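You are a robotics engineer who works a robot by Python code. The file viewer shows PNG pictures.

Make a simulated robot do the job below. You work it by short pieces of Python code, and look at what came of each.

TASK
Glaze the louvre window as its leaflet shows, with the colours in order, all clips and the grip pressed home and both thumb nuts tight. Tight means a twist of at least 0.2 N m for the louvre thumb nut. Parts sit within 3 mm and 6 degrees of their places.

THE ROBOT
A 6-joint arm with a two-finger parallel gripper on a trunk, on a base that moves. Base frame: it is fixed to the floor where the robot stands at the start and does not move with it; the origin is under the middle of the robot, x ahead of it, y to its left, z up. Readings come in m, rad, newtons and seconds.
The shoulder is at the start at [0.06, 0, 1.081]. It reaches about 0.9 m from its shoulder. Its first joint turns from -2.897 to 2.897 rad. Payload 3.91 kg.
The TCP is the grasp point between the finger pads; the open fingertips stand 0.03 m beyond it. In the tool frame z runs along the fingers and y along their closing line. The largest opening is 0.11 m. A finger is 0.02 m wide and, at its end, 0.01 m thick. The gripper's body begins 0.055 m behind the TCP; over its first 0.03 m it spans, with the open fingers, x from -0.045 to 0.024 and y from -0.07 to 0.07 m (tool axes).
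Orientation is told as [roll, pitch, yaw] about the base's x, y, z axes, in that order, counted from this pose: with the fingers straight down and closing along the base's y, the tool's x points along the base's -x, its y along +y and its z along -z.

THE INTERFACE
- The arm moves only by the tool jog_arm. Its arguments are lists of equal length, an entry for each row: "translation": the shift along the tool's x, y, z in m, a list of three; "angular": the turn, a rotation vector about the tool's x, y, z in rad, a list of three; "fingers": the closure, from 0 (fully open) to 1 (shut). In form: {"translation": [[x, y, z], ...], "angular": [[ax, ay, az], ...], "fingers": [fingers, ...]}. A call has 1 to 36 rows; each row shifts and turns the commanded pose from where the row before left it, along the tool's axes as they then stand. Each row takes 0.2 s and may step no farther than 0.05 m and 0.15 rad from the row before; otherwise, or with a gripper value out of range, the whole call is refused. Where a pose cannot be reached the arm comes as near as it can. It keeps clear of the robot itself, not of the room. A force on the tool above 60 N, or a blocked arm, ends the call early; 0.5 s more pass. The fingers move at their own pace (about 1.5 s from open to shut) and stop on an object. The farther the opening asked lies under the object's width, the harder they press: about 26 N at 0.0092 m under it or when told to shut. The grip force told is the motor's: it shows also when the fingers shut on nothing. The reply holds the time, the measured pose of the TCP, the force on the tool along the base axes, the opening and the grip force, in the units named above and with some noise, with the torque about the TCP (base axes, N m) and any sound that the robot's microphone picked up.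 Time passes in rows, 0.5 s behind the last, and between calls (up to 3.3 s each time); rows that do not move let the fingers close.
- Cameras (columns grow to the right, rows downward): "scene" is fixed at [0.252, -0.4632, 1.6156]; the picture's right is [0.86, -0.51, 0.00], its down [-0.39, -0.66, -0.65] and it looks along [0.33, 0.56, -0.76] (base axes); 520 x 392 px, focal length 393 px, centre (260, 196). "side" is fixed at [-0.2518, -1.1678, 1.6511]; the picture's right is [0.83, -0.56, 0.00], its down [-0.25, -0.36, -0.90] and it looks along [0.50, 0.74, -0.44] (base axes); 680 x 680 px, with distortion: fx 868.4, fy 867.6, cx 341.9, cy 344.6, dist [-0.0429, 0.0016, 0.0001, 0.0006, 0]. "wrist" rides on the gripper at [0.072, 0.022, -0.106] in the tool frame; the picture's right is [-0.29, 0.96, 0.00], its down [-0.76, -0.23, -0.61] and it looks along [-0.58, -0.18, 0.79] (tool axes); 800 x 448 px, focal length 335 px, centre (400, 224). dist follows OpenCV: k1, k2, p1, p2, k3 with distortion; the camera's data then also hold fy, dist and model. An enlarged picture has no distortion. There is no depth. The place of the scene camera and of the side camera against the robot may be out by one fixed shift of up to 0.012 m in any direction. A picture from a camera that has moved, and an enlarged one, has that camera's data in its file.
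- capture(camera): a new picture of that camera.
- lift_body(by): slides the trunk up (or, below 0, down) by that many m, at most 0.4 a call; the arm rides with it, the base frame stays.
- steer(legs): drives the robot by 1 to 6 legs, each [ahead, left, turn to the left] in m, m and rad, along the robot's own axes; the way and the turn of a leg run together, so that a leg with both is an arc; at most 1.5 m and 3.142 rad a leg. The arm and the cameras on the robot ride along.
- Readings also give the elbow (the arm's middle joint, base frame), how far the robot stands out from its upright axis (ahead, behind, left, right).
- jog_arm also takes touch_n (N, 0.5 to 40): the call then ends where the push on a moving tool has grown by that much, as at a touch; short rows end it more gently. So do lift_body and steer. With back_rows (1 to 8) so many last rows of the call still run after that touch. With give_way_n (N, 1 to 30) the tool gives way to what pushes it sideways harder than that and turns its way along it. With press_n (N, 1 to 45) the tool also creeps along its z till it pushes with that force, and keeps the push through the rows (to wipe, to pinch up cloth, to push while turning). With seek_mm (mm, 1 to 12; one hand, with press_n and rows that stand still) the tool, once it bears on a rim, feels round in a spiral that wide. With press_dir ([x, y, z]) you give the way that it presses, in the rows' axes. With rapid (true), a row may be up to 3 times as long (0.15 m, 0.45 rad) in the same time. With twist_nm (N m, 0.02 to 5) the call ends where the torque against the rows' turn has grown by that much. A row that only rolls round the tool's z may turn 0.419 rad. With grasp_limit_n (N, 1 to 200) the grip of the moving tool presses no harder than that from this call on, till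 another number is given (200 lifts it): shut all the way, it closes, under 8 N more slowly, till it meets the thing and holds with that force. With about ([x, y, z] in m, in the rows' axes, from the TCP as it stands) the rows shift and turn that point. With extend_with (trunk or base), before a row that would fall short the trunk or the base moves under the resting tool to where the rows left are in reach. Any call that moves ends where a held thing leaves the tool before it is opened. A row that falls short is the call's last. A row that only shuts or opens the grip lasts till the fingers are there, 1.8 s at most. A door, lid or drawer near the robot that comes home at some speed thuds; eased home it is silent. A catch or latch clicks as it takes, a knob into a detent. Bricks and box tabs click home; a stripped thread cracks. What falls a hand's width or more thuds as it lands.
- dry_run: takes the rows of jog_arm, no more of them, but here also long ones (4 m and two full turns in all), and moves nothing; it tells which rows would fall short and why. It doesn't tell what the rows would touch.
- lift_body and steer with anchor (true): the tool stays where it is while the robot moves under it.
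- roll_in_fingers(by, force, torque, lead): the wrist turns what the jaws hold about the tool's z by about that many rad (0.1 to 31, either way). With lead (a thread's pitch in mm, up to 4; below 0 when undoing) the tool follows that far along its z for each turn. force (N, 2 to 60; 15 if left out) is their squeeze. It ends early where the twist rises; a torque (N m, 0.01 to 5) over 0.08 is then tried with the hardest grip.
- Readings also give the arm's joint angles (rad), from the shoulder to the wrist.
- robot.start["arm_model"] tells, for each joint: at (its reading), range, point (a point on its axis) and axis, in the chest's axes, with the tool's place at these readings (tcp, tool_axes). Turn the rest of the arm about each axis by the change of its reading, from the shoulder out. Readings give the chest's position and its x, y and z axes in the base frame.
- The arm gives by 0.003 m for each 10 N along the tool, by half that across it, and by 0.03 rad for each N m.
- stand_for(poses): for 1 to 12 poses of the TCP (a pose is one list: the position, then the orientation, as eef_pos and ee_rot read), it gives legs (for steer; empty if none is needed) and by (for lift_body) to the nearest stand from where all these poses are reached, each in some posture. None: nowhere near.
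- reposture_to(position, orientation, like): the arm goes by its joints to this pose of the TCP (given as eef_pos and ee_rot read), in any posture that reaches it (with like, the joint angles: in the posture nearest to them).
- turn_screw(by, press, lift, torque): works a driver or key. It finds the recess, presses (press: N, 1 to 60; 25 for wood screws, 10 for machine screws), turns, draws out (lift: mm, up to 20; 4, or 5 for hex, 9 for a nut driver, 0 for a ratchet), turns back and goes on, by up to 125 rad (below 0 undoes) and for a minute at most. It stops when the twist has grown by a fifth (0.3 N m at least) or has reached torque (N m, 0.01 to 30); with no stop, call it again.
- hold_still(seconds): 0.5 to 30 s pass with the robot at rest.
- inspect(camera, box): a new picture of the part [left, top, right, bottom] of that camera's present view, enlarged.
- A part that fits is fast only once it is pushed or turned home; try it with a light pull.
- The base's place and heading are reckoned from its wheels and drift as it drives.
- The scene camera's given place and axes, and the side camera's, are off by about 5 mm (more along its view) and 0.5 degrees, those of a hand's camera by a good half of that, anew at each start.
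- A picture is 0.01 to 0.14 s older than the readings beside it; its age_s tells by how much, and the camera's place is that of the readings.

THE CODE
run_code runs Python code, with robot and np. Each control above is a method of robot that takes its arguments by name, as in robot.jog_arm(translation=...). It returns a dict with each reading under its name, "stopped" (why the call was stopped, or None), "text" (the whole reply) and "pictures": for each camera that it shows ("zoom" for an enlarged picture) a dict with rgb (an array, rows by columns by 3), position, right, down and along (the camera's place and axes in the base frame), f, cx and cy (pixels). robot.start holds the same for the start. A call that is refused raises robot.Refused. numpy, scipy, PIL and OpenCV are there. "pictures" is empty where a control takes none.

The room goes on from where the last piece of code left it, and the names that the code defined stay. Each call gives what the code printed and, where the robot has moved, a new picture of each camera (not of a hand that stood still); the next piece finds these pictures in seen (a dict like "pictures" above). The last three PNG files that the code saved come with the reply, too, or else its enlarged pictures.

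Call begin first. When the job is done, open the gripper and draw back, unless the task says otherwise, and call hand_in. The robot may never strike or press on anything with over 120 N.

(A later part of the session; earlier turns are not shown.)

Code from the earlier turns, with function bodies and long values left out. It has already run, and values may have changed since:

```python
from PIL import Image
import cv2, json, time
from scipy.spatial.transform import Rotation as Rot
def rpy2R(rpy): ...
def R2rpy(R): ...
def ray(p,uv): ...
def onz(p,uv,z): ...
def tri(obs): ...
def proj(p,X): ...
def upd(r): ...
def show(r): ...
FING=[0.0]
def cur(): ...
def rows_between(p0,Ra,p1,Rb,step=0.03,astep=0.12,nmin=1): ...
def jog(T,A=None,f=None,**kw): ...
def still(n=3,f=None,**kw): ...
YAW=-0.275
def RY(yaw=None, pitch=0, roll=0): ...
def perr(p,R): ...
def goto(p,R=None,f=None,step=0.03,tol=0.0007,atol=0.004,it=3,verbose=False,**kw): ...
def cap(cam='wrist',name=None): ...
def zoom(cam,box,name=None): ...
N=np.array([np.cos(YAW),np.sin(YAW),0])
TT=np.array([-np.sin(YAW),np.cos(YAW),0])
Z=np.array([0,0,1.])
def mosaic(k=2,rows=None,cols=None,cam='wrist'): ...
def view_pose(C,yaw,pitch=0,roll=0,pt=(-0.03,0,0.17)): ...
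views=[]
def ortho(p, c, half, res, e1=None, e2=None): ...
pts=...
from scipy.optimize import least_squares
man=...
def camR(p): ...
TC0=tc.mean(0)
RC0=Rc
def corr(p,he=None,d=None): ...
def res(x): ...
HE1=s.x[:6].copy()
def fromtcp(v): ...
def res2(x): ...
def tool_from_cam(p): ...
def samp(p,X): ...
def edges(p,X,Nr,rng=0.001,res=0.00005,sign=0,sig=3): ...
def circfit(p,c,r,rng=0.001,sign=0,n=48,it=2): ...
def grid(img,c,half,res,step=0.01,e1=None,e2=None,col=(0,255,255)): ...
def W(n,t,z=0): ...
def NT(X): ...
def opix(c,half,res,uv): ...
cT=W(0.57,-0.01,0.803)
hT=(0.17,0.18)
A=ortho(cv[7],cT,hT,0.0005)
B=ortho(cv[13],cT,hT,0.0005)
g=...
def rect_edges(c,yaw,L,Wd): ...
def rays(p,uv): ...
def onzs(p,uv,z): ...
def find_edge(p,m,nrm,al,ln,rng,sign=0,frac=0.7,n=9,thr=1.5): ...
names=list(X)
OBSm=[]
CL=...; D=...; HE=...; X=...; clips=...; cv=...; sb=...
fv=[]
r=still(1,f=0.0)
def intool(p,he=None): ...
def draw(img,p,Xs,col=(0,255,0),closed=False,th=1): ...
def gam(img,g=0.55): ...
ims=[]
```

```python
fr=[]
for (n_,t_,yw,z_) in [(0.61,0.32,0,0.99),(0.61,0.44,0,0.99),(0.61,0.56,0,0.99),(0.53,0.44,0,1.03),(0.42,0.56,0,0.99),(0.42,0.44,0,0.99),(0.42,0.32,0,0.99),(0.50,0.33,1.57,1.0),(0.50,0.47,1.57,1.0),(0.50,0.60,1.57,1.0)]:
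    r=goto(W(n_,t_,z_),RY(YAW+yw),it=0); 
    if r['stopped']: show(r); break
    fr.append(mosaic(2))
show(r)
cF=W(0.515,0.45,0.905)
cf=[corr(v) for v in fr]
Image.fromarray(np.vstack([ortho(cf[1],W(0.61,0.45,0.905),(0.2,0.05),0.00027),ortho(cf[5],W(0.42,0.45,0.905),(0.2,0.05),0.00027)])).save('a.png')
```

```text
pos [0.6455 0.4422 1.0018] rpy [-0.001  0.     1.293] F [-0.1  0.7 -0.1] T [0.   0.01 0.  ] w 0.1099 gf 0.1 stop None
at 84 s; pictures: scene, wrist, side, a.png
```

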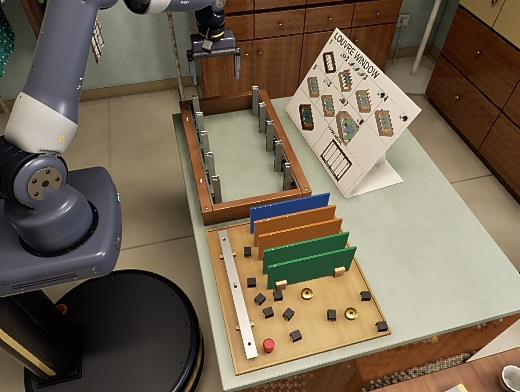

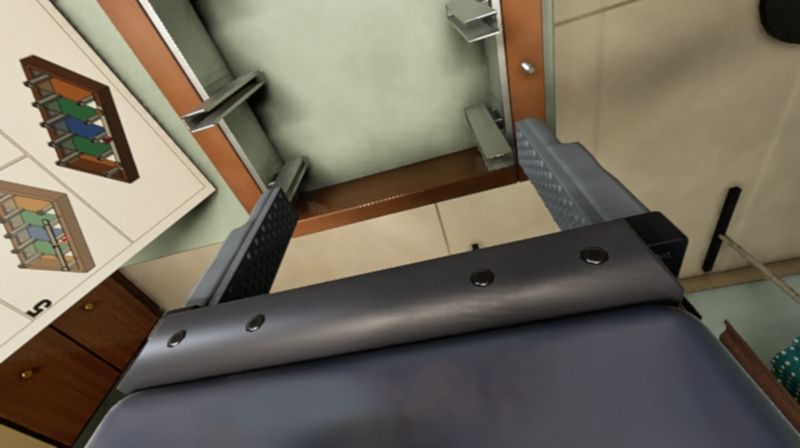

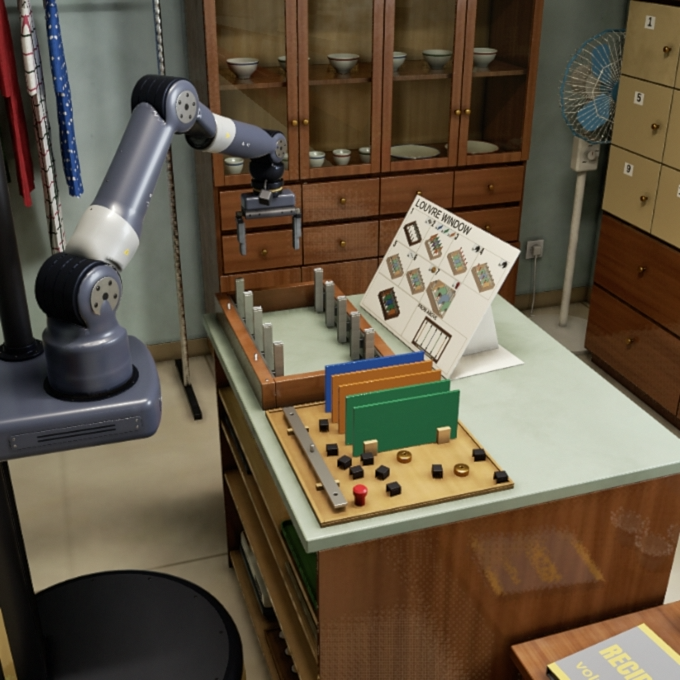

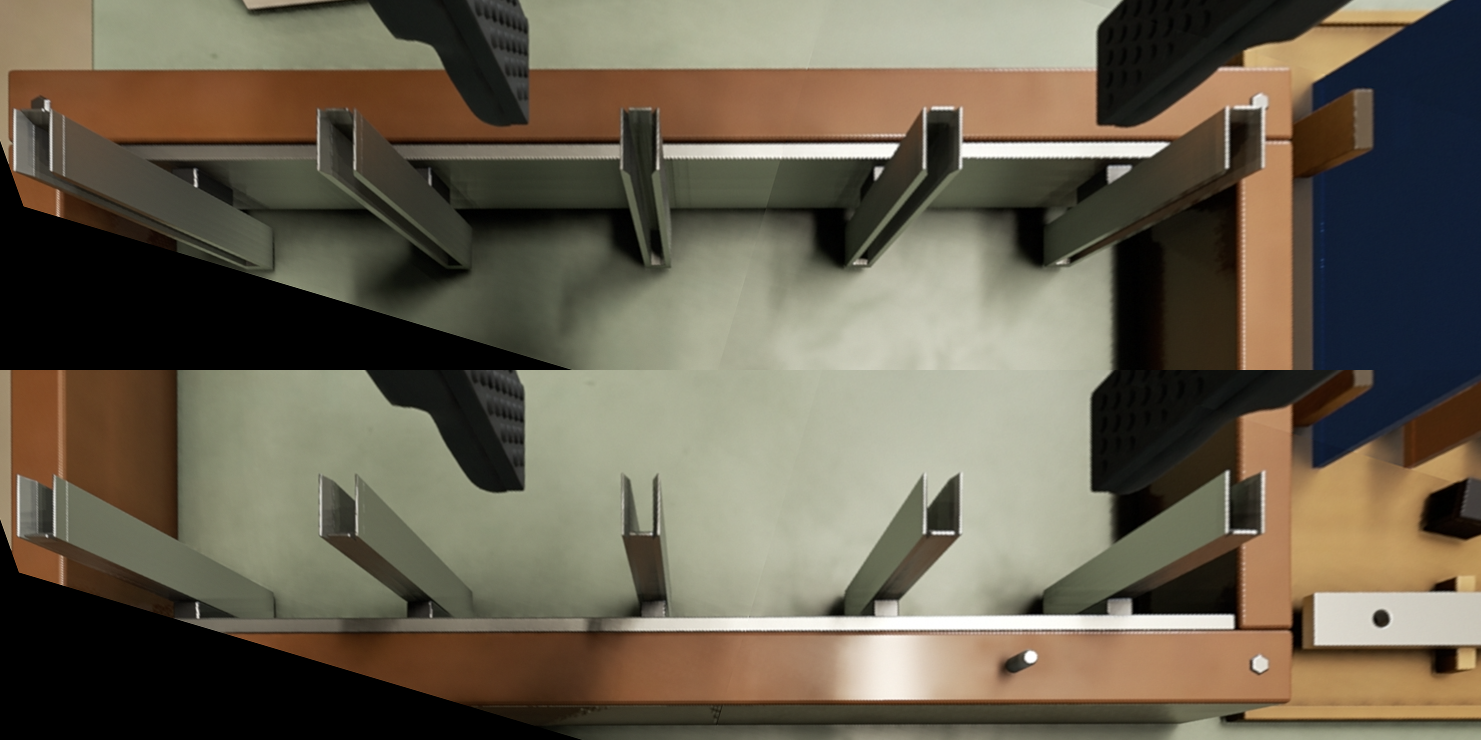

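```python
zc=0.909; pit=0.080; t3=0.4765; nF=0.6205; nN=0.432
def chan_grid(zc,pit,t3,nF,nN,vi,res=0.00016,half=0.012):
    rows=[]
    for n_,vs in ((nF,vi[0]),(nN,vi[1])):
        for k in range(5):
            pass
    out=[]
    for k in range(5):
        row=[]
        for n_,vs in ((nF,vi[0]),(nN,vi[1])):
            for i in vs:
                im=ortho(cf[i],W(n_,t3+(k-2)*pit,zc),half,res).copy(); h=im.shape[0]
                a,b=0.005/res,0.0083/res
                for sx in (-1,1):
                    for sy in (-1,1): cv2.circle(im,(int(round(h/2+sx*a-.5)),int(round(h/2+sy*b-.5))),1,(255,0,0),-1)
                row.append(im)
        out.append(np.hstack(row))
    return np.vstack(out)
Image.fromarray(chan_grid(zc,pit,t3,nF,nN,([0,1,2,3,8],[4,5,6,7,8]))).save('a.png')
```

```text
at 84 s; pictures: a.png
```

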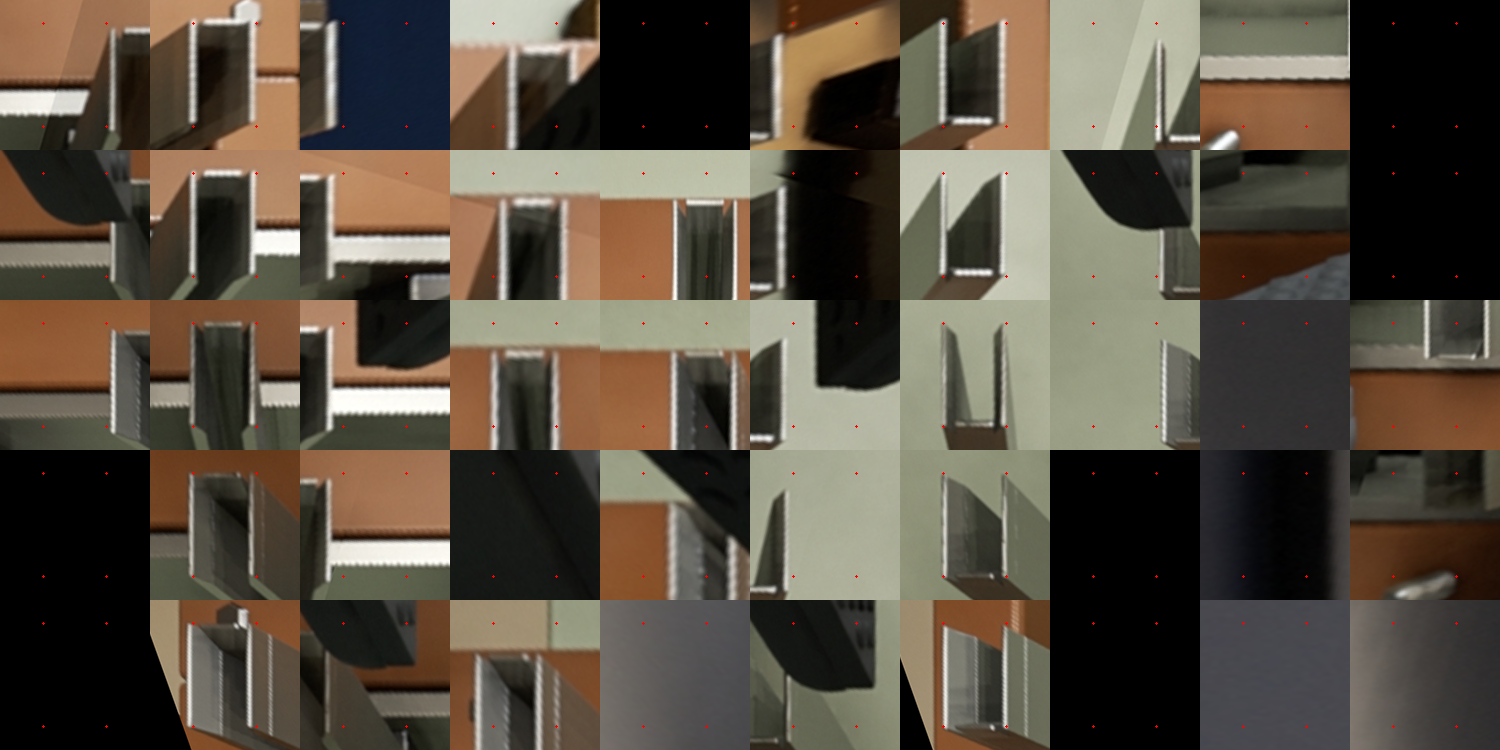

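```python
def chan_grid(zc,pit,t3,nF,nN,vi,res=0.00016,half=0.012,a=0.0053,b=0.009):
    out=[]
    for k in range(5):
        row=[]
        for n_,vs in ((nF,vi[0]),(nN,vi[1])):
            for i in vs:
                im=ortho(cf[i],W(n_,t3+(k-2)*pit,zc),half,res).copy(); h=im.shape[0]
                for sx in (-1,1):
                    for sy in (-1,1): cv2.circle(im,(int(round(h/2+sx*a/res-.5)),int(round(h/2+sy*b/res-.5))),1,(255,0,0),-1)
                row.append(im)
        out.append(np.hstack(row))
    return np.vstack(out)
Image.fromarray(chan_grid(0.8865,0.09,0.4785,0.6305,0.442,([0,1,2,3,8],[4,5,6,7,8]))).save('a.png')
```

```text
at 84 s; pictures: a.png
```

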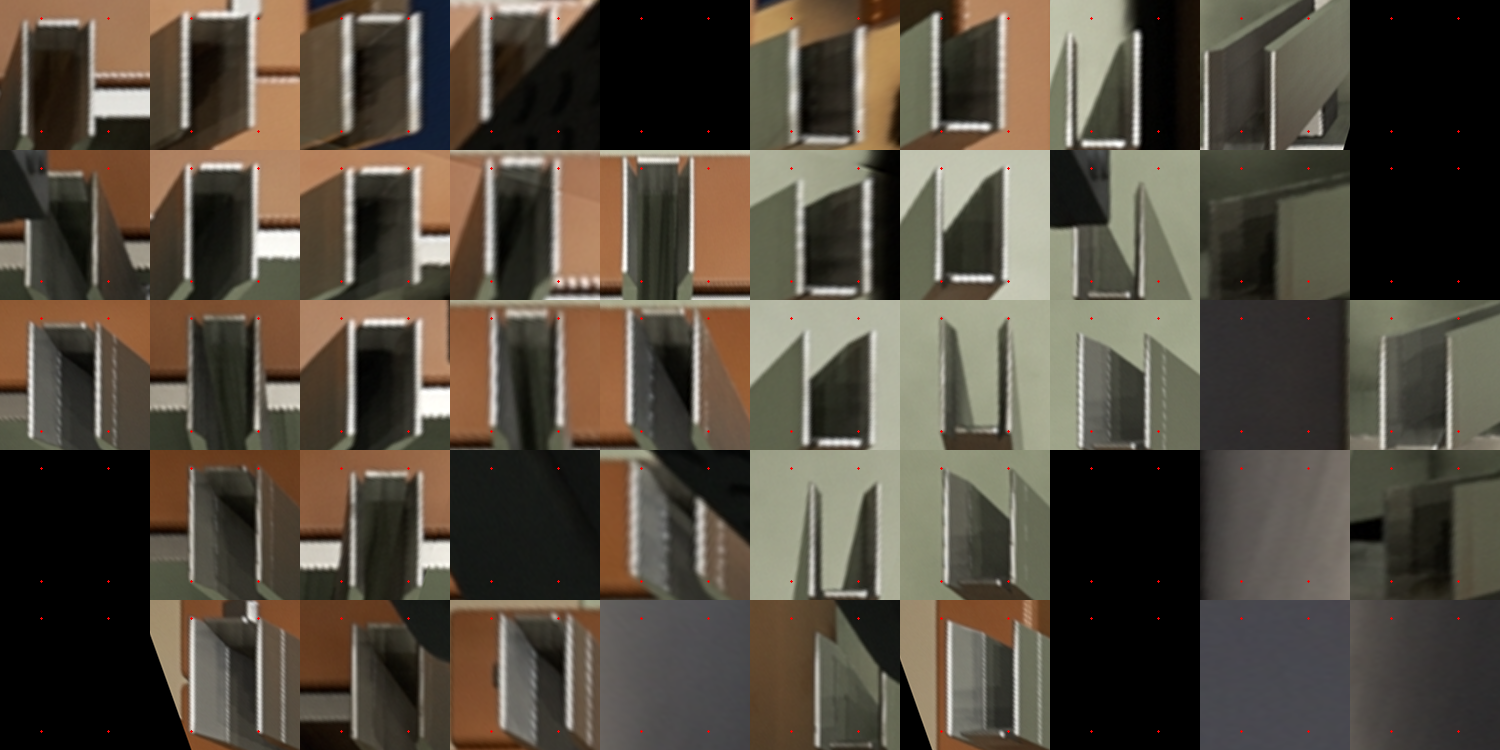

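```python
def chan_obs(v,c,side,res=0.0001,half=0.016,rng=0.005):
    im=ortho(v,c,half,res).astype(np.float32).mean(2); h=im.shape[0]
    if im.min()==0: return None
    # ridges along n
    from scipy.ndimage import gaussian_filter
    Rg=-gaussian_filter(im,(8,3.5),order=(0,2))
    pr=Rg[h//2-40:h//2+40].mean(0); xs=np.arange(h)
    best=None
    for wd in np.arange(100,111,1):
        sc=np.minimum(pr[:-wd],pr[wd:]); cc=xs[:-wd]+wd/2
        sc=np.where(abs(cc+.5-h/2)<rng/res,sc,-9); k=sc.argmax()
        if best is None or sc[k]>best[0]: best=(sc[k],k,k+wd)
    if best[0]<0.5: return None
    def sub(pr,k):
        k=k-3+pr[k-3:k+4].argmax(); a,b,c_=pr[k-1:k+2]; return k+np.clip(0.5*(a-c_)/(a-2*b+c_),-1,1)
    u=(sub(pr,best[1])+sub(pr,best[2]))/2
    Rh=-gaussian_filter(im,(3.5,5),order=(2,0)); ph=Rh[:,int(u)-15:int(u)+16].mean(1)
    ex=h/2-side*0.0088/res; m=np.where(abs(xs-ex)<rng/res,ph,-9); k=m.argmax()
    if m[k]<0.8: return None
    vv=sub(ph,k)
    return proj(v,opix(c,half,res,(u+.5,vv+.5))),best[0],m[k],(best[2]-best[1])*res
CO=[]
for i,v in enumerate(cf):
    for k in range(5):
        for side,n_ in ((1,0.6305),(-1,0.442)):
            c=W(n_,0.4785+(k-2)*0.0888,0.889); o=chan_obs(v,c,side)
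            if o: CO.append((i,k,side,o[0])); print(i,k,side,NT(onz(v,o[0],0.889))*1000,np.round(o[1:],4))
```

```text
0 0 1 [637.5906 301.6287 889.    ] [2.7718 3.3007 0.0105]
0 1 1 [637.3802 390.0916 889.    ] [1.6581 2.145  0.0103]
0 2 1 [637.1913 478.5476 889.    ] [4.1722 1.4771 0.0105]
1 0 1 [638.8715 301.452  889.    ] [2.8303 3.4378 0.0104]
1 1 1 [638.6227 389.9001 889.    ] [2.9103 3.7645 0.0103]
1 2 1 [638.4197 478.4791 889.    ] [2.1572 1.3099 0.0104]
1 3 1 [638.2405 567.1795 889.    ] [3.3184 0.8023 0.0106]
2 0 1 [638.312  300.9804 889.    ] [2.6089 3.2375 0.0105]
2 1 1 [638.0047 389.5798 889.    ] [2.6868 3.3715 0.0103]
2 3 1 [637.3727 566.8375 889.    ] [3.1953 2.7721 0.0106]
2 4 1 [637.1483 655.5696 889.    ] [1.7894 0.8596 0.0104]
3 1 1 [638.8114 389.5191 889.    ] [2.4481 2.3401 0.0103]
3 2 1 [638.4635 477.9895 889.    ] [2.9256 2.067  0.0105]
4 2 -1 [430.1825 477.4368 889.    ] [2.2225 4.5959 0.0104]
4 3 -1 [429.9173 565.4137 889.    ] [2.     3.3877 0.0104]
4 4 -1 [429.7622 653.5305 889.    ] [0.7756 1.1876 0.0103]
5 0 -1 [432.7473 301.4368 889.    ] [2.8517 4.4898 0.0104]
5 1 -1 [432.4452 389.8122 889.    ] [2.2919 4.8409 0.0106]
5 2 -1 [432.0595 478.1184 889.    ] [1.5742 1.2304 0.0103]
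6 1 -1 [429.7657 390.4684 889.    ] [0.7875 2.3068 0.0104]
6 2 -1 [429.6841 478.5371 889.    ] [2.6072 1.1475 0.0105]
7 0 1 [635.9253 303.9603 889.    ] [3.7458 2.7703 0.0105]
8 1 1 [638.9637 391.1744 889.    ] [4.8026 3.4244 0.0106]
8 2 -1 [430.8233 478.9729 889.    ] [3.198  1.6375 0.0105]
9 3 1 [639.3847 567.4766 889.    ] [4.2548 2.3428 0.0105]
at 84 s; pictures: none, as the robot has not moved
```

```python
for i,v in enumerate(fr):
    p,R=tool_from_cam(v); a=Rot.from_matrix(R@rpy2R(v['rpy']).T).as_rotvec()
    o=[NT(onz(corr(fromtcp(v)),uv,0.889))*1000-[0,88.4*(k-2),0] for ii,k,sd,uv in CO if ii==i]
    print(i,NT(v['tcp'])*1000,v['rpy'],NT(p-v['tcp'])*1000,NT(a)*1000,v.get('age_s'),np.mean(o,0)[:2].round(1))
```

```text
0 [609.8853 320.8691 989.6   ] [-0.001 -0.001 -0.269] [-1.3522 -0.4037  0.533 ] [ 0.1408 -0.4659  0.1432] 0.023 [638.4 478.7]
1 [611.9182 437.3997 989.5   ] [ 0.001 -0.004 -0.279] [-0.7298  1.3677  0.5455] [3.3658 0.7803 1.604 ] 0.038 [639.1 476.6]
2 [610.0906 562.0886 989.7   ] [ 0.001 -0.004 -0.279] [-1.3911  0.4628  0.7489] [1.0195 2.8168 1.4455] 0.019 [639.  477.8]
3 [ 531.0207  435.7711 1030.6   ] [ 0.003 -0.003 -0.268] [-0.3851  0.7735  0.6984] [-2.8758  1.6851  0.1187] 0.016 [638.9 477.7]
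4 [417.2798 563.0682 990.9   ] [-0.006  0.005 -0.278] [ 0.1345 -1.4199 -0.5872] [2.892  1.4055 0.0494] 0.029 [430.2 478.1]
5 [421.491  440.6104 989.2   ] [ 0.007  0.003 -0.278] [ 1.4261 -0.8702  0.4499] [-0.4326 -0.0382  1.4564] 0.043 [430.7 479.3]
6 [420.1103 317.7178 990.2   ] [-0.003  0.    -0.268] [-0.3455  1.1735 -0.69  ] [ 0.0924  0.8526 -1.0413] 0.039 [430.3 477.8]
7 [501.9862 332.8184 999.9   ] [-0.001  0.004  1.293] [-2.6901  0.9858 -0.4113] [-1.4701  2.0198  0.3178] 0.033 [639.3 480. ]
8 [ 498.773  470.52  1000.   ] [-0.001  0.     1.293] [0.7941 0.0946 0.5443] [-1.1726  0.0028  0.6541] 0.03 [533.9 479.2]
9 [ 501.1674  600.868  1001.8   ] [-0.001  0.     1.293] [-0.8241  0.8603  0.8498] [-1.0321  0.215  -0.4161] 0.044 [639.6 478.2]
at 84 s; pictures: none, as the robot has not moved
```

```python
r=goto(W(0.44,0.478,0.945),RY(),it=0); show(r)
cch=W(0.44,0.478,0.889)
c0=cap(); uv=proj(corr(c0),cch); print(uv)
box=[uv[0]-80,uv[1]-45,uv[0]+80,uv[1]+45]
seq=[(0,0)]+[(0.0005,0)]*4+[(-0.0005,0)]*6+[(0,0.0005)]*4+[(0,-0.0005)]*6+[(0.003,0),(-0.003,0),(0,0.003),(0,-0.003)]
log=[];cum=np.zeros(2)
for dn,dt in seq:
    r=jog([[-dn,dt,0],[0,0,0]]); cum=cum+[dn,dt]
    z=zoom('wrist',box); log.append((cum.copy(),z,np.array(r['joint angles'])))
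z0=log[0][1]; g0=cv2.cvtColor(z0['rgb'],cv2.COLOR_RGB2GRAY); u0=proj(corr(z0),cch); x0,y0=int(u0[0]),int(u0[1])
tm=g0[y0-70:y0+70,x0-70:x0+70]; Xr=onz(corr(z0),(x0,y0),0.889)
def match(g,tm):
    m=cv2.matchTemplate(g,tm,cv2.TM_CCOEFF_NORMED); y,x=np.unravel_index(m.argmax(),m.shape)
    dx=0.5*(m[y,x-1]-m[y,x+1])/(m[y,x-1]-2*m[y,x]+m[y,x+1]); dy=0.5*(m[y-1,x]-m[y+1,x])/(m[y-1,x]-2*m[y,x]+m[y+1,x])
    return np.array([x+dx+tm.shape[1]/2,y+dy+tm.shape[0]/2]),m.max()
XrT=onz(corr(fromtcp(z0)),(x0,y0),0.889)
for cum,z,q in log:
    uv,sc=match(cv2.cvtColor(z['rgb'],cv2.COLOR_RGB2GRAY),tm)
    real=-NT(onz(corr(z0),uv,0.889)-Xr)[:2]
    pc=-NT(onz(corr(z0),proj(corr(z),Xr),0.889)-Xr)[:2]; pt=-NT(onz(corr(fromtcp(z0)),proj(corr(fromtcp(z)),XrT),0.889)-XrT)[:2]
    print('cmd',(cum*1000).round(1),'real',(real*1000).round(2),'cam',(pc*1000).round(2),'tcp',(pt*1000).round(2),q[[0,1,3,4,5,6]])
Image.fromarray(z0['rgb']).save('a.png')
```

```text
pos [0.5536 0.3389 0.9442] rpy [ 0.003  0.    -0.273] F [-0.3  0.2 -0.1] T [ 0.01 -0.01 -0.02] w 0.1099 gf 0.1 stop None
[399.2637 156.3399]
cmd [0. 0.] real [0. 0.] cam [-0. -0.] tcp [-0. -0.] [-0.609  0.656  1.616  0.003  0.867  0.6  ]
cmd [0.5 0. ] real [-0.3   0.09] cam [ 0.44 -0.14] tcp [-1.6   0.38] [-0.609  0.658  1.616  0.003  0.866  0.6  ]
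cmd [1. 0.] real [0.51 0.05] cam [ 0.95 -0.17] tcp [-1.04  0.41] [-0.609  0.658  1.614  0.003  0.867  0.6  ]
cmd [1.5 0. ] real [0.88 0.06] cam [1.55 1.63] tcp [-1.1   0.33] [-0.609  0.658  1.613  0.003  0.867  0.599]
cmd [2. 0.] real [ 1.32 -0.95] cam [ 1.14 -1.36] tcp [-1.38 -0.58] [-0.606  0.658  1.614  0.003  0.867  0.597]
cmd [1.5 0. ] real [ 1.1  -0.76] cam [0.98 0.01] tcp [-1.32  0.6 ] [-0.607  0.656  1.614  0.003  0.867  0.599]
cmd [1. 0.] real [ 1.09 -0.76] cam [0.95 0.02] tcp [-1.42  0.57] [-0.607  0.656  1.614  0.003  0.867  0.599]
cmd [0.5 0. ] real [ 0.37 -0.54] cam [-0.08 -0.31] tcp [-1.95 -0.35] [-0.609  0.654  1.616  0.003  0.869  0.599]
cmd [0. 0.] real [-0.36 -0.22] cam [0.17 0.39] tcp [-2.    0.36] [-0.611  0.654  1.618  0.003  0.866  0.6  ]
cmd [-0.5  0. ] real [-0.72 -0.65] cam [-0.01 -0.05] tcp [-2.26 -0.05] [-0.609  0.653  1.62   0.003  0.866  0.6  ]
cmd [-1.  0.] real [-0.94 -0.52] cam [-1.21  0.58] tcp [-3.09  0.27] [-0.611  0.651  1.621  0.003  0.866  0.602]
cmd [-1.   0.5] real [-0.97 -0.5 ] cam [-1.22  0.59] tcp [-3.21  0.34] [-0.611  0.651  1.621  0.003  0.866  0.602]
cmd [-1.  1.] real [-0.98 -0.5 ] cam [-1.22  0.59] tcp [-3.26  0.35] [-0.611  0.651  1.621  0.003  0.866  0.602]
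cmd [-1.   1.5] real [-2.18  0.75] cam [-2.2   1.59] tcp [-4.62  0.95] [-0.614  0.654  1.62   0.003  0.866  0.606]
cmd [-1.  2.] real [-0.9  0.7] cam [-0.65  0.22] tcp [-3.67  1.87] [-0.614  0.651  1.618  0.003  0.867  0.604]
cmd [-1.   1.5] real [-1.15  0.69] cam [-0.6   0.22] tcp [-3.67  1.87] [-0.614  0.651  1.618  0.003  0.869  0.604]
cmd [-1.  1.] real [-1.11  0.76] cam [-0.81 -0.13] tcp [-2.67 -0.01] [-0.613  0.653  1.618  0.003  0.867  0.604]
cmd [-1.   0.5] real [-0.91 -0.28] cam [-0.35 -0.37] tcp [-2.69 -0.15] [-0.611  0.651  1.62   0.003  0.867  0.602]
cmd [-1.  0.] real [-0.98 -0.26] cam [-0.37 -0.29] tcp [-2.69 -0.15] [-0.611  0.651  1.62   0.003  0.867  0.602]
cmd [-1.  -0.5] real [-0.5  -1.28] cam [-0.54 -2.1 ] tcp [-1.95 -1.53] [-0.609  0.649  1.621  0.003  0.867  0.6  ]
cmd [-1. -1.] real [-0.59 -1.25] cam [-0.44 -2.1 ] tcp [-1.95 -1.53] [-0.609  0.649  1.621  0.003  0.867  0.6  ]
cmd [ 2. -1.] real [ 2.22 -1.85] cam [ 2.6  -1.86] tcp [ 0.26 -0.83] [-0.604  0.654  1.614  0.003  0.871  0.595]
cmd [-1. -1.] real [-1.03 -1.58] cam [-1.24 -1.03] tcp [-3.87 -0.93] [-0.609  0.649  1.623  0.003  0.866  0.6  ]
cmd [-1.  2.] real [-1.28  1.36] cam [-0.6   2.05] tcp [-2.97  2.14] [-0.614  0.654  1.616  0.003  0.867  0.606]
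cmd [-1. -1.] real [-1.02 -1.68] cam [-1.44 -2.35] tcp [-3.07 -2.31] [-0.609  0.649  1.625  0.003  0.864  0.6  ]
at 101 s; pictures: scene, wrist, side, a.png
```

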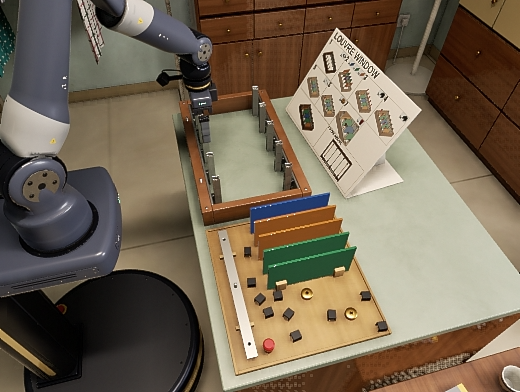

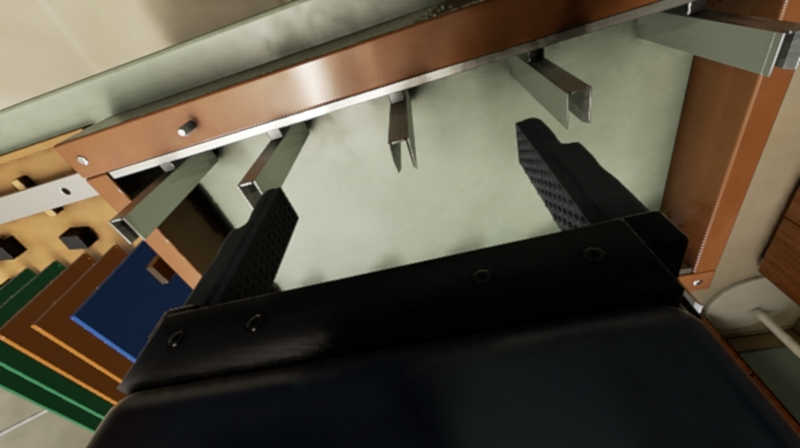

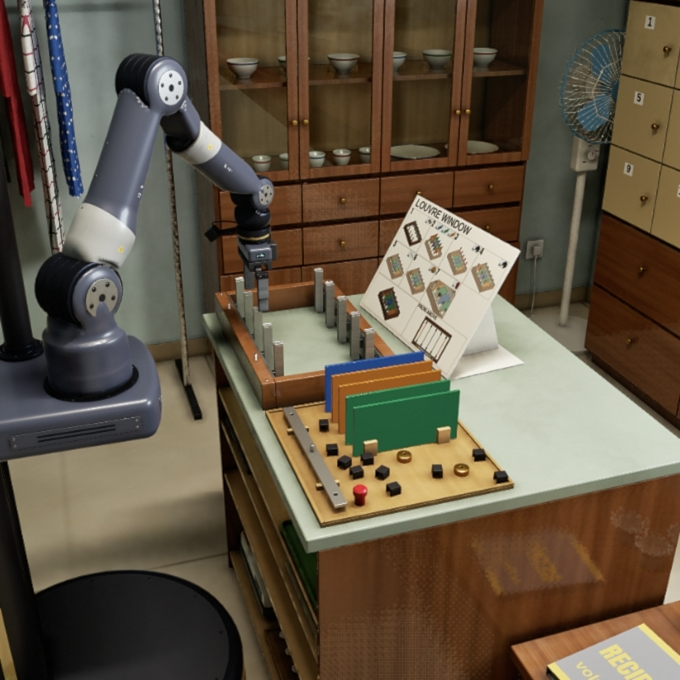

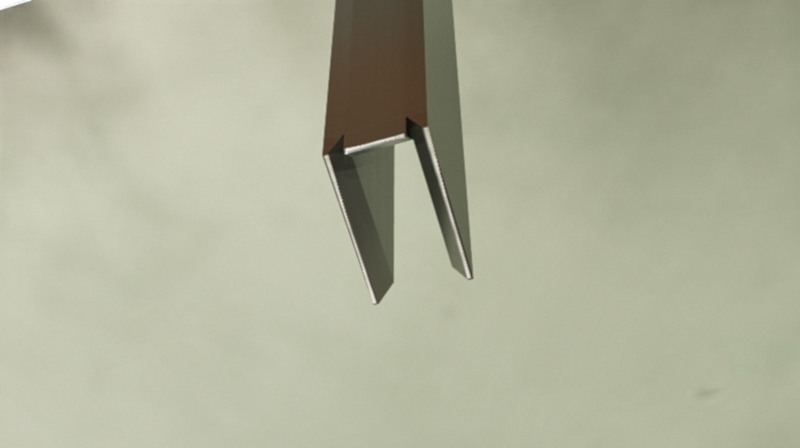

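```python
CMD={'p':None,'R':None,'n':0}
def cmd_reset():
    CMD['p'],CMD['R']=cur(); CMD['n']=1
def cmd_blend(p,R):
    CMD['n']=min(CMD['n']+1,25); k=1/CMD['n']
    CMD['p']=CMD['p']+k*(p-CMD['p']); CMD['R']=Rot.from_rotvec(k*Rot.from_matrix(R@CMD['R'].T).as_rotvec()).as_matrix()@CMD['R']
def jog(T,A=None,f=None,free=True,**kw):
    if A is None: A=[[0,0,0]]*len(T)
    if f is not None and np.isscalar(f): FING[0]=f
    F=[FING[0]]*len(T) if (f is None or np.isscalar(f)) else list(f)
    FING[0]=F[-1]
    r=upd(robot.jog_arm(translation=[list(map(float,t)) for t in T],angular=[list(map(float,a)) for a in A],fingers=[float(x) for x in F],**kw))
    if r['stopped'] or any(k in kw for k in ('press_n','give_way_n','about','seek_mm')) or CMD['p'] is None: cmd_reset(); return r
    for t,a in zip(T,A):
        CMD['p']=CMD['p']+CMD['R']@np.array(t,float); CMD['R']=CMD['R']@Rot.from_rotvec(a).as_matrix()
    p,R=cur()
    if np.linalg.norm(p-CMD['p'])>0.006: print('pose off the command by',p-CMD['p'],r['text']); cmd_reset()
    elif free and np.abs(T).sum()+np.abs(A).sum()>0.002: cmd_blend(p,R)
    return r
def goto(p,R=None,f=None,step=0.03,astep=0.12,rest=1,**kw):
    p=np.array(p,float); R=CMD['R'] if R is None else R
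    T,A=rows_between(CMD['p'],CMD['R'],p,R,step,astep)
    while len(T)>36-rest:
        r=jog(T[:30],A[:30],f=f,**kw); T,A=T[30:],A[30:]
        if r['stopped']: print('STOP',r['stopped']); return r
    r=jog(T+[[0,0,0]]*rest,A+[[0,0,0]]*rest,f=f,**kw)
    if r['stopped']: print('STOP',r['stopped'])
    return r
def show(r):
    rp=np.array(r['ee_rot'])-[0,0,YAW]
    print('ntz',(NT(r['eef_pos'])*1000).round(1),'cmd',(NT(CMD['p'])*1000).round(1),'rpy',rp.round(3),'F',NT(r['ft_force']).round(1),'T',NT(r['torque']).round(2),'w',r['grip_width'],'gf',r['grip_force'],'stop',r['stopped'],[l for l in r['text'].split('\n') if 'sound' in l.lower() or 'heard' in l.lower() or 'micro' in l.lower()] or '')
_zoom=zoom
def zoom(cam,box,name=None):
    p=_zoom(cam,box,name); p['cp']=CMD['p'].copy(); p['cR']=CMD['R'].copy(); return p
_cap=cap
def cap(cam='wrist',name=None):
    p=_cap(cam,name); p['cp']=CMD['p'].copy(); p['cR']=CMD['R'].copy(); return p
def fuse(v,usecmd=True):
    """best estimate of the raw camera pose from the camera's place, the TCP reading and the command"""
    p1,R1=tool_from_cam(v); ps=[p1,v['tcp']]; Rs=[R1,rpy2R(v['rpy'])]; w=[1,1]; wr=[1,1]
    if usecmd and 'cp' in v: ps.append(v['cp']); Rs.append(v['cR']); w.append(1.5); wr.append(0.3)
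    p=np.average(ps,0,w); R=Rot.from_matrix(Rs).mean(wr).as_matrix(); Rn=R@RC0
    q=dict(v); q.update(position=p+R@TC0,right=Rn[:,0],down=Rn[:,1],along=Rn[:,2],tcp=p,toolR=R); return q
def C_(v,**k): return corr(fuse(v,**k))
cmd_reset()
# frame fit
def chan_pt(F,k,side):
    n0,t0,yw,z0,pt_,sp=F; e1=np.array([np.cos(YAW+yw),np.sin(YAW+yw),0]); e2=np.array([-e1[1],e1[0],0])
    return W(n0,t0,z0)+e1*side*sp/2+e2*(k-2)*pt_
ff=[fuse(v) for v in fr]
def rf(x):
    Dv=x[6:].reshape(-1,6); cs=[corr(v,HE,d) for v,d in zip(ff,Dv)]
    return np.concatenate([(proj(cs[i],chan_pt(x[:6],k,sd))-uv)/0.4 for i,k,sd,uv in CO]+[(Dv[:,:3]/0.0005).ravel(),(Dv[:,3:]/0.0012).ravel()])
sf=least_squares(rf,np.r_[0.5345,0.4785,0,0.889,0.0885,0.208,np.zeros(60)],x_scale=0.001)
FR=sf.x[:6].copy(); print(FR*1000,np.sqrt(np.diag(np.linalg.inv(sf.jac.T@sf.jac)))[:6]*1000,np.std(sf.fun))
goto(W(0.44,0.40,1.0),RY())
pv=[]
for (n_,t_,yw,z_) in [(0.47,0.16,0,0.99),(0.47,0.05,0,0.99),(0.64,0.03,0,0.99),(0.64,0.16,0,0.99),(0.57,0.10,1.57,1.02),(0.57,0.04,1.57,1.02)]:
    r=goto(W(n_,t_,z_),RY(YAW+yw)); show(r)
    if r['stopped']: break
    pv.append(mosaic(2))
cp_=[C_(v) for v in pv]
Image.fromarray(np.hstack([ortho(cp_[i],W(0.585,0.09,0.885),(0.11,0.125),0.00045) for i in (0,2,5)])).save('a.png')
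```

```text
[534.0824 478.2978   2.1691 889.8216  87.9969 207.175 ] [0.2592 0.2085 0.5754 0.4001 0.1515 0.3987] 0.4470451657482923
ntz [467.3 160.3 990.7] cmd [469.1 160.1 990.2] rpy [ 0.     0.001 -0.004] F [-0.2  0.  -0.1] T [-0.01 -0.    0.  ] w 0.1099 gf 0.0 stop None 
ntz [469.1  49.5 989.5] cmd [469.8  49.9 989.9] rpy [ 0.     0.001 -0.004] F [ 0.2 -1.  -0.3] T [ 0.03 -0.    0.  ] w 0.1099 gf 0.1 stop None 
ntz [640.4  28.8 990.9] cmd [640.1  29.8 990.2] rpy [-0.002  0.004  0.003] F [-0.8  0.2 -1. ] T [-0.01 -0.02 -0.01] w 0.1099 gf 0.1 stop None 
ntz [639.1 159.6 992.3] cmd [639.8 159.9 990.4] rpy [-0.004  0.004  0.003] F [ 0.3  0.8 -0.5] T [-0.02  0.03  0.01] w 0.1099 gf 0.1 stop None 
ntz [ 570.3   98.6 1018.9] cmd [ 570.    99.8 1019.8] rpy [0.004 0.001 1.572] F [-0.2  0.  -0.9] T [-0.03 -0.01  0.  ] w 0.1099 gf 0.1 stop None 
ntz [ 569.7   39.4 1020.5] cmd [ 570.    39.9 1020.1] rpy [0.004 0.001 1.571] F [-0.7 -0.9 -0.7] T [ 0.03 -0.    0.04] w 0.1099 gf 0.0 stop None
at 114 s; pictures: scene, wrist, side, a.png
```

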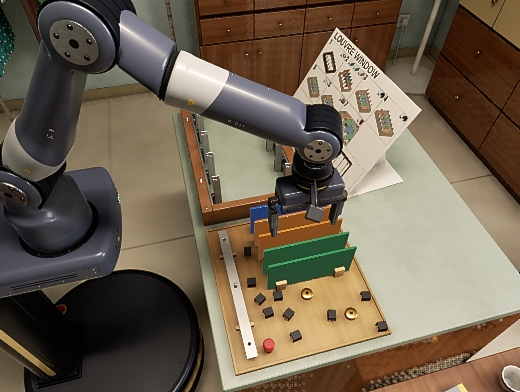

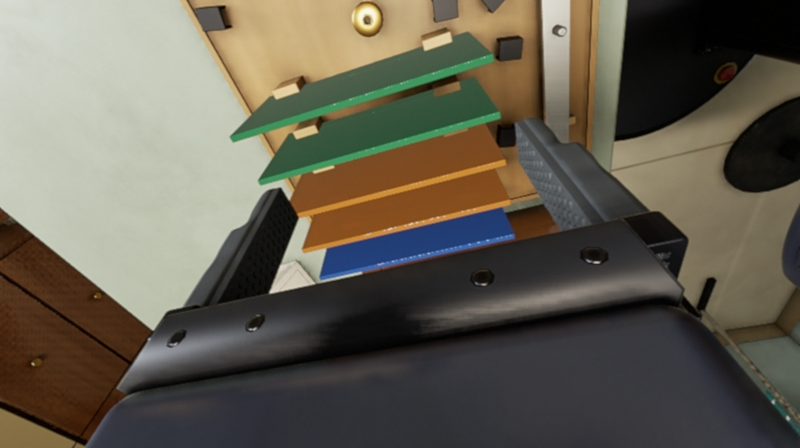

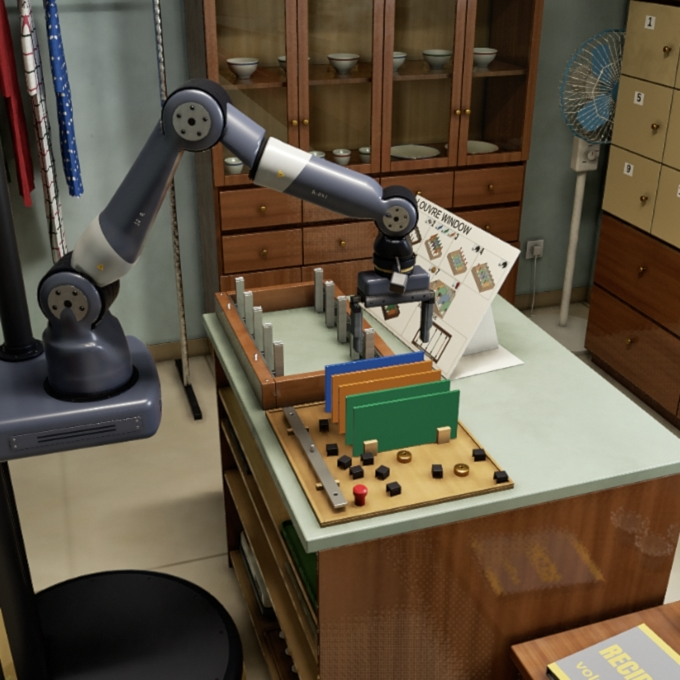

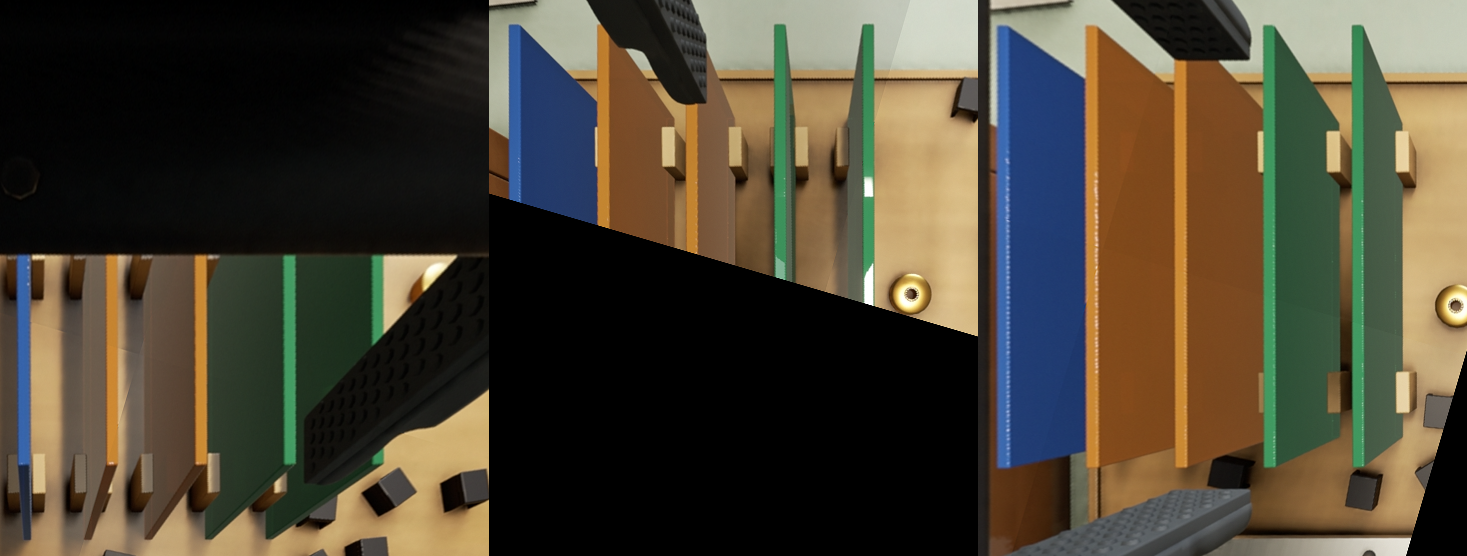

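```python
panes=np.array([[*W(0.5995,t_,0.8855),YAW] for t_ in (0.1885,0.1485,0.1088,0.069,0.0293)]); PL=np.array([0.1995,0.005])
pf=[fuse(v) for v in pv]; Dp=np.zeros((len(pf),6))
for rng in (0.0018,0.0009):
    cs=[corr(v,HE,d) for v,d in zip(pf,Dp)]; EO=[]
    for ci,c in enumerate(panes):
        for ei,(m,nr,al,ln) in enumerate(rect_edges(c,c[3],*PL)):
            segs=[(0,ln)] if ei<2 else [(o,0.02) for o in (-0.085,-0.05,0,0.05,0.085)]
            for i,v in enumerate(cs):
                for o,l in segs:
                    e=find_edge(v,m+al*o,nr,al,l,rng,frac=0.6,thr=0.8)
                    if e is not None: EO.append((ci,ei,i,e))
    def rp_(x):
        pl=x[:2]; P5=x[2:22].reshape(5,4); Dv=x[22:].reshape(-1,6); cs=[corr(v,HE,d) for v,d in zip(pf,Dv)]
        E=[rect_edges(c,c[3],*pl) for c in P5]
        a=np.concatenate([(onzs(cs[i],e,E[ci][ei][0][2])-E[ci][ei][0])@E[ci][ei][1]/0.00012 for ci,ei,i,e in EO])
        return np.r_[np.sign(a)*np.sqrt(4*np.log1p(a*a/4)),(Dv[:,:3]/0.0004).ravel(),(Dv[:,3:]/0.0012).ravel(),(P5[:,2]-P5[:,2].mean())/0.0003]
    sp=least_squares(rp_,np.r_[PL,panes.ravel(),Dp.ravel()],x_scale=0.001,max_nfev=15)
    PL=sp.x[:2].copy(); panes=sp.x[2:22].reshape(5,4).copy(); Dp=sp.x[22:].reshape(-1,6).copy()
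    print(len(EO),PL,np.median(abs(sp.fun)))
print(np.c_[NT(panes[:,:3])*1000,(panes[:,3]-YAW)*1000]); print((Dp*1000).round(2))
cs=[corr(v,HE,d) for v,d in zip(pf,Dp)]
# bottom corners
print([NT(onz(cs[0],proj(cp_[0],opix(W(0.585,0.09,0.885),(0.11,0.125),0.00045,uv)),z))*1000 for uv in [(29,539),(97,539)] for z in (0.786,0.79)])
```

```text
167 [0.1993 0.0052] 0.5256264123471577
172 [0.1992 0.0052] 0.569971359452689
[[599.3928 188.8459 885.4148   3.241 ]
 [599.567  149.1656 885.1962   2.4293]
 [599.5751 109.3138 885.0297   3.0256]
 [599.6759  69.4516 885.0962   2.9952]
 [599.837   29.5029 884.969    2.9562]]
[[-0.46 -0.13 -0.1  -0.13  1.27 -0.55]
 [ 0.22 -0.59 -0.56 -0.75 -0.47 -1.34]
 [-0.04  0.14  0.44  1.19 -0.43  0.61]
 [-0.06  0.21 -0.17 -1.24  0.31 -0.63]
 [ 0.11  0.06  0.05  0.11 -0.26  0.51]
 [ 0.24  0.31  0.34 -0.14 -0.69  0.04]]
[array([500.705 , 187.9055, 786.    ]), array([499.3292, 187.8511, 790.    ]), array([500.6875, 143.0824, 786.    ]), array([499.3119, 143.6033, 790.    ])]
at 114 s; pictures: none, as the robot has not moved
```

```python
def box_edges(img,v,c,yaw,L,Wd,z0,z1,col=(255,0,255)):
    e1=np.array([np.cos(yaw),np.sin(yaw),0]); e2=np.array([-e1[1],e1[0],0]); c=np.array([c[0],c[1],0])
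    q=[c+a*e1*L/2+b*e2*Wd/2 for a,b in ((1,1),(1,-1),(-1,-1),(-1,1))]
    for z in (z0,z1): draw(img,v,[x+z*Z for x in q],col,True)
    for x in q: draw(img,v,[x+z0*Z,x+z1*Z],col)
im=gam(cs[0]['rgb'],0.7)
for c in panes: box_edges(im,cs[0],c,c[3],PL[0],0.005,0.788,0.885)
Image.fromarray(im[100:560,250:1050]).resize((1600,920),Image.LANCZOS).save('a.png')
```

```text
at 114 s; pictures: a.png
```

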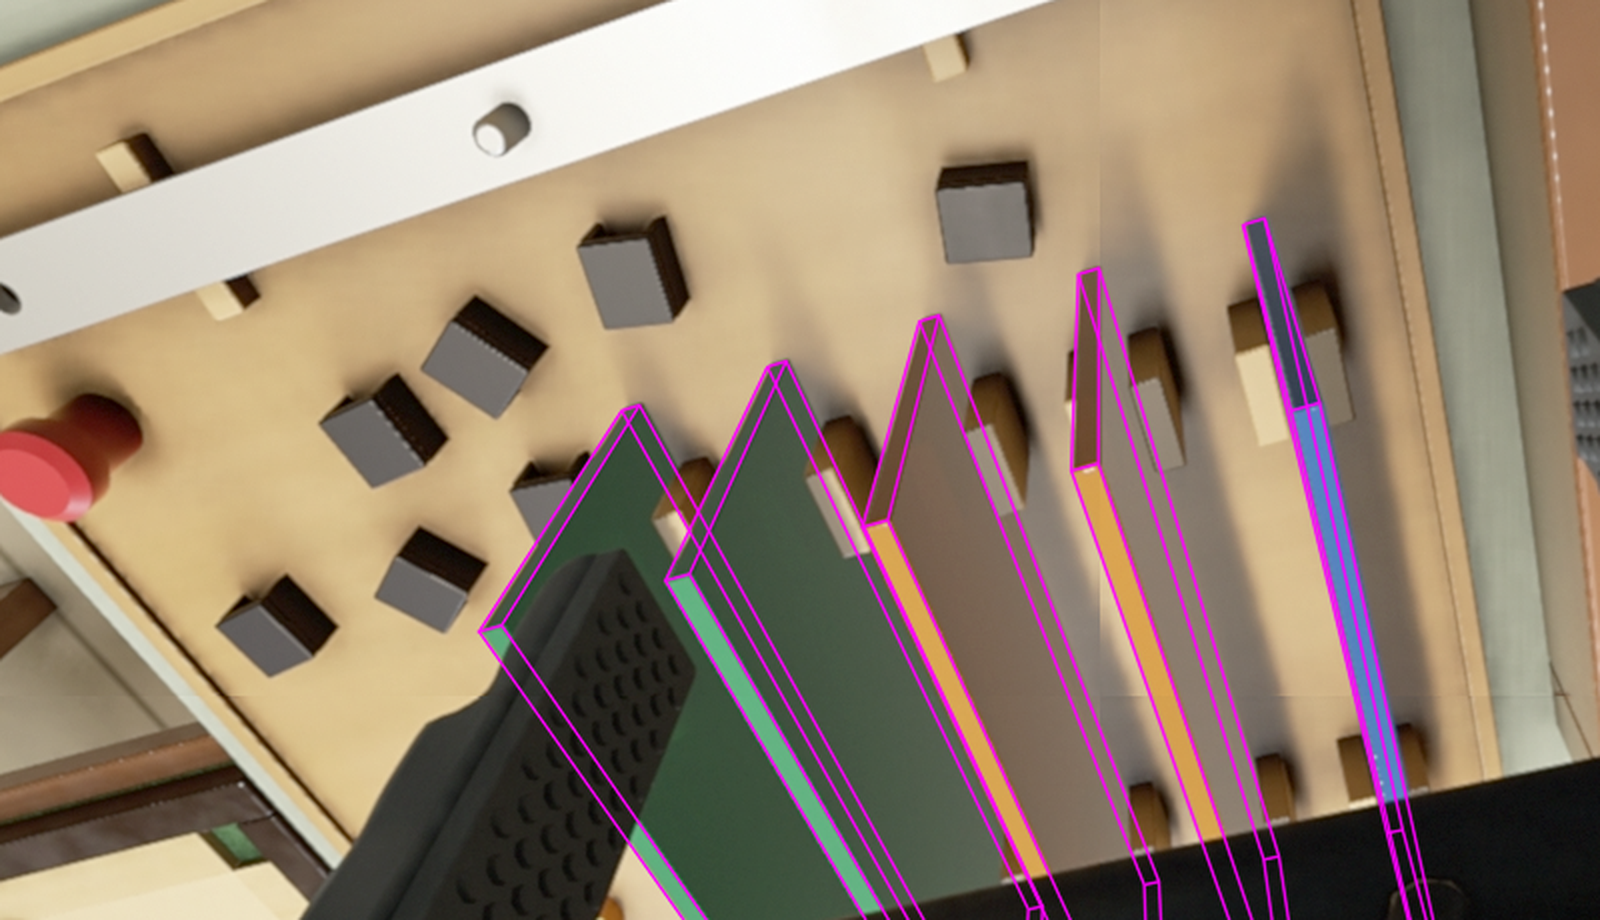

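```python
YF=YAW+0.0026
def fw(w): return float(np.clip(1-w/0.11,0,1))
def zat(cam,X,half,name=None):
    base=robot.start['pictures'][cam] if cam!='wrist' else C_(cap())
    uv=proj(base,X); H,Wd=base['rgb'].shape[:2]; hy=half*H/Wd
    x0=np.clip(uv[0]-half,0,Wd-2*half); y0=np.clip(uv[1]-hy,0,H-2*hy)
    return zoom(cam,[x0,y0,x0+2*half,y0+2*hy],name)
pi_=1
c=panes[pi_][:3].copy()
r=goto([c[0],c[1],0.96],RY(YF),f=fw(0.024)); r=still(3); show(r)
r=goto([c[0],c[1],0.925],step=0.015); show(r)
r=goto([c[0],c[1],0.875],step=0.01,touch_n=5); show(r)
z=zoom('wrist',[280,90,560,247]); q=intool(z); im=gam(z['rgb'],0.7)
draw(im,q,[[0.06,0.0025,-0.01],[-0.01,0.0025,-0.01]]); draw(im,q,[[0.06,-0.0025,-0.01],[-0.01,-0.0025,-0.01]])
Image.fromarray(im).save('a.png')
```

```text
ntz [600.7 147.1 960. ] cmd [599.7 148.9 960. ] rpy [0.004 0.    0.003] F [ 0.3 -0.6  0.1] T [-0.01  0.01  0.01] w 0.024 gf 0.0 stop None 
ntz [600.9 149.3 925.7] cmd [599.7 149.2 925.1] rpy [0.004 0.    0.003] F [ 0.8 -0.7 -0.6] T [-0.01 -0.01 -0.01] w 0.024 gf 0.0 stop None 
ntz [600.8 148.1 875.3] cmd [599.7 149.1 875. ] rpy [0.004 0.    0.003] F [-0.3  0.4  0.4] T [-0.   -0.03  0.  ] w 0.024 gf 0.0 stop None
at 122 s; pictures: scene, wrist, side, a.png
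```

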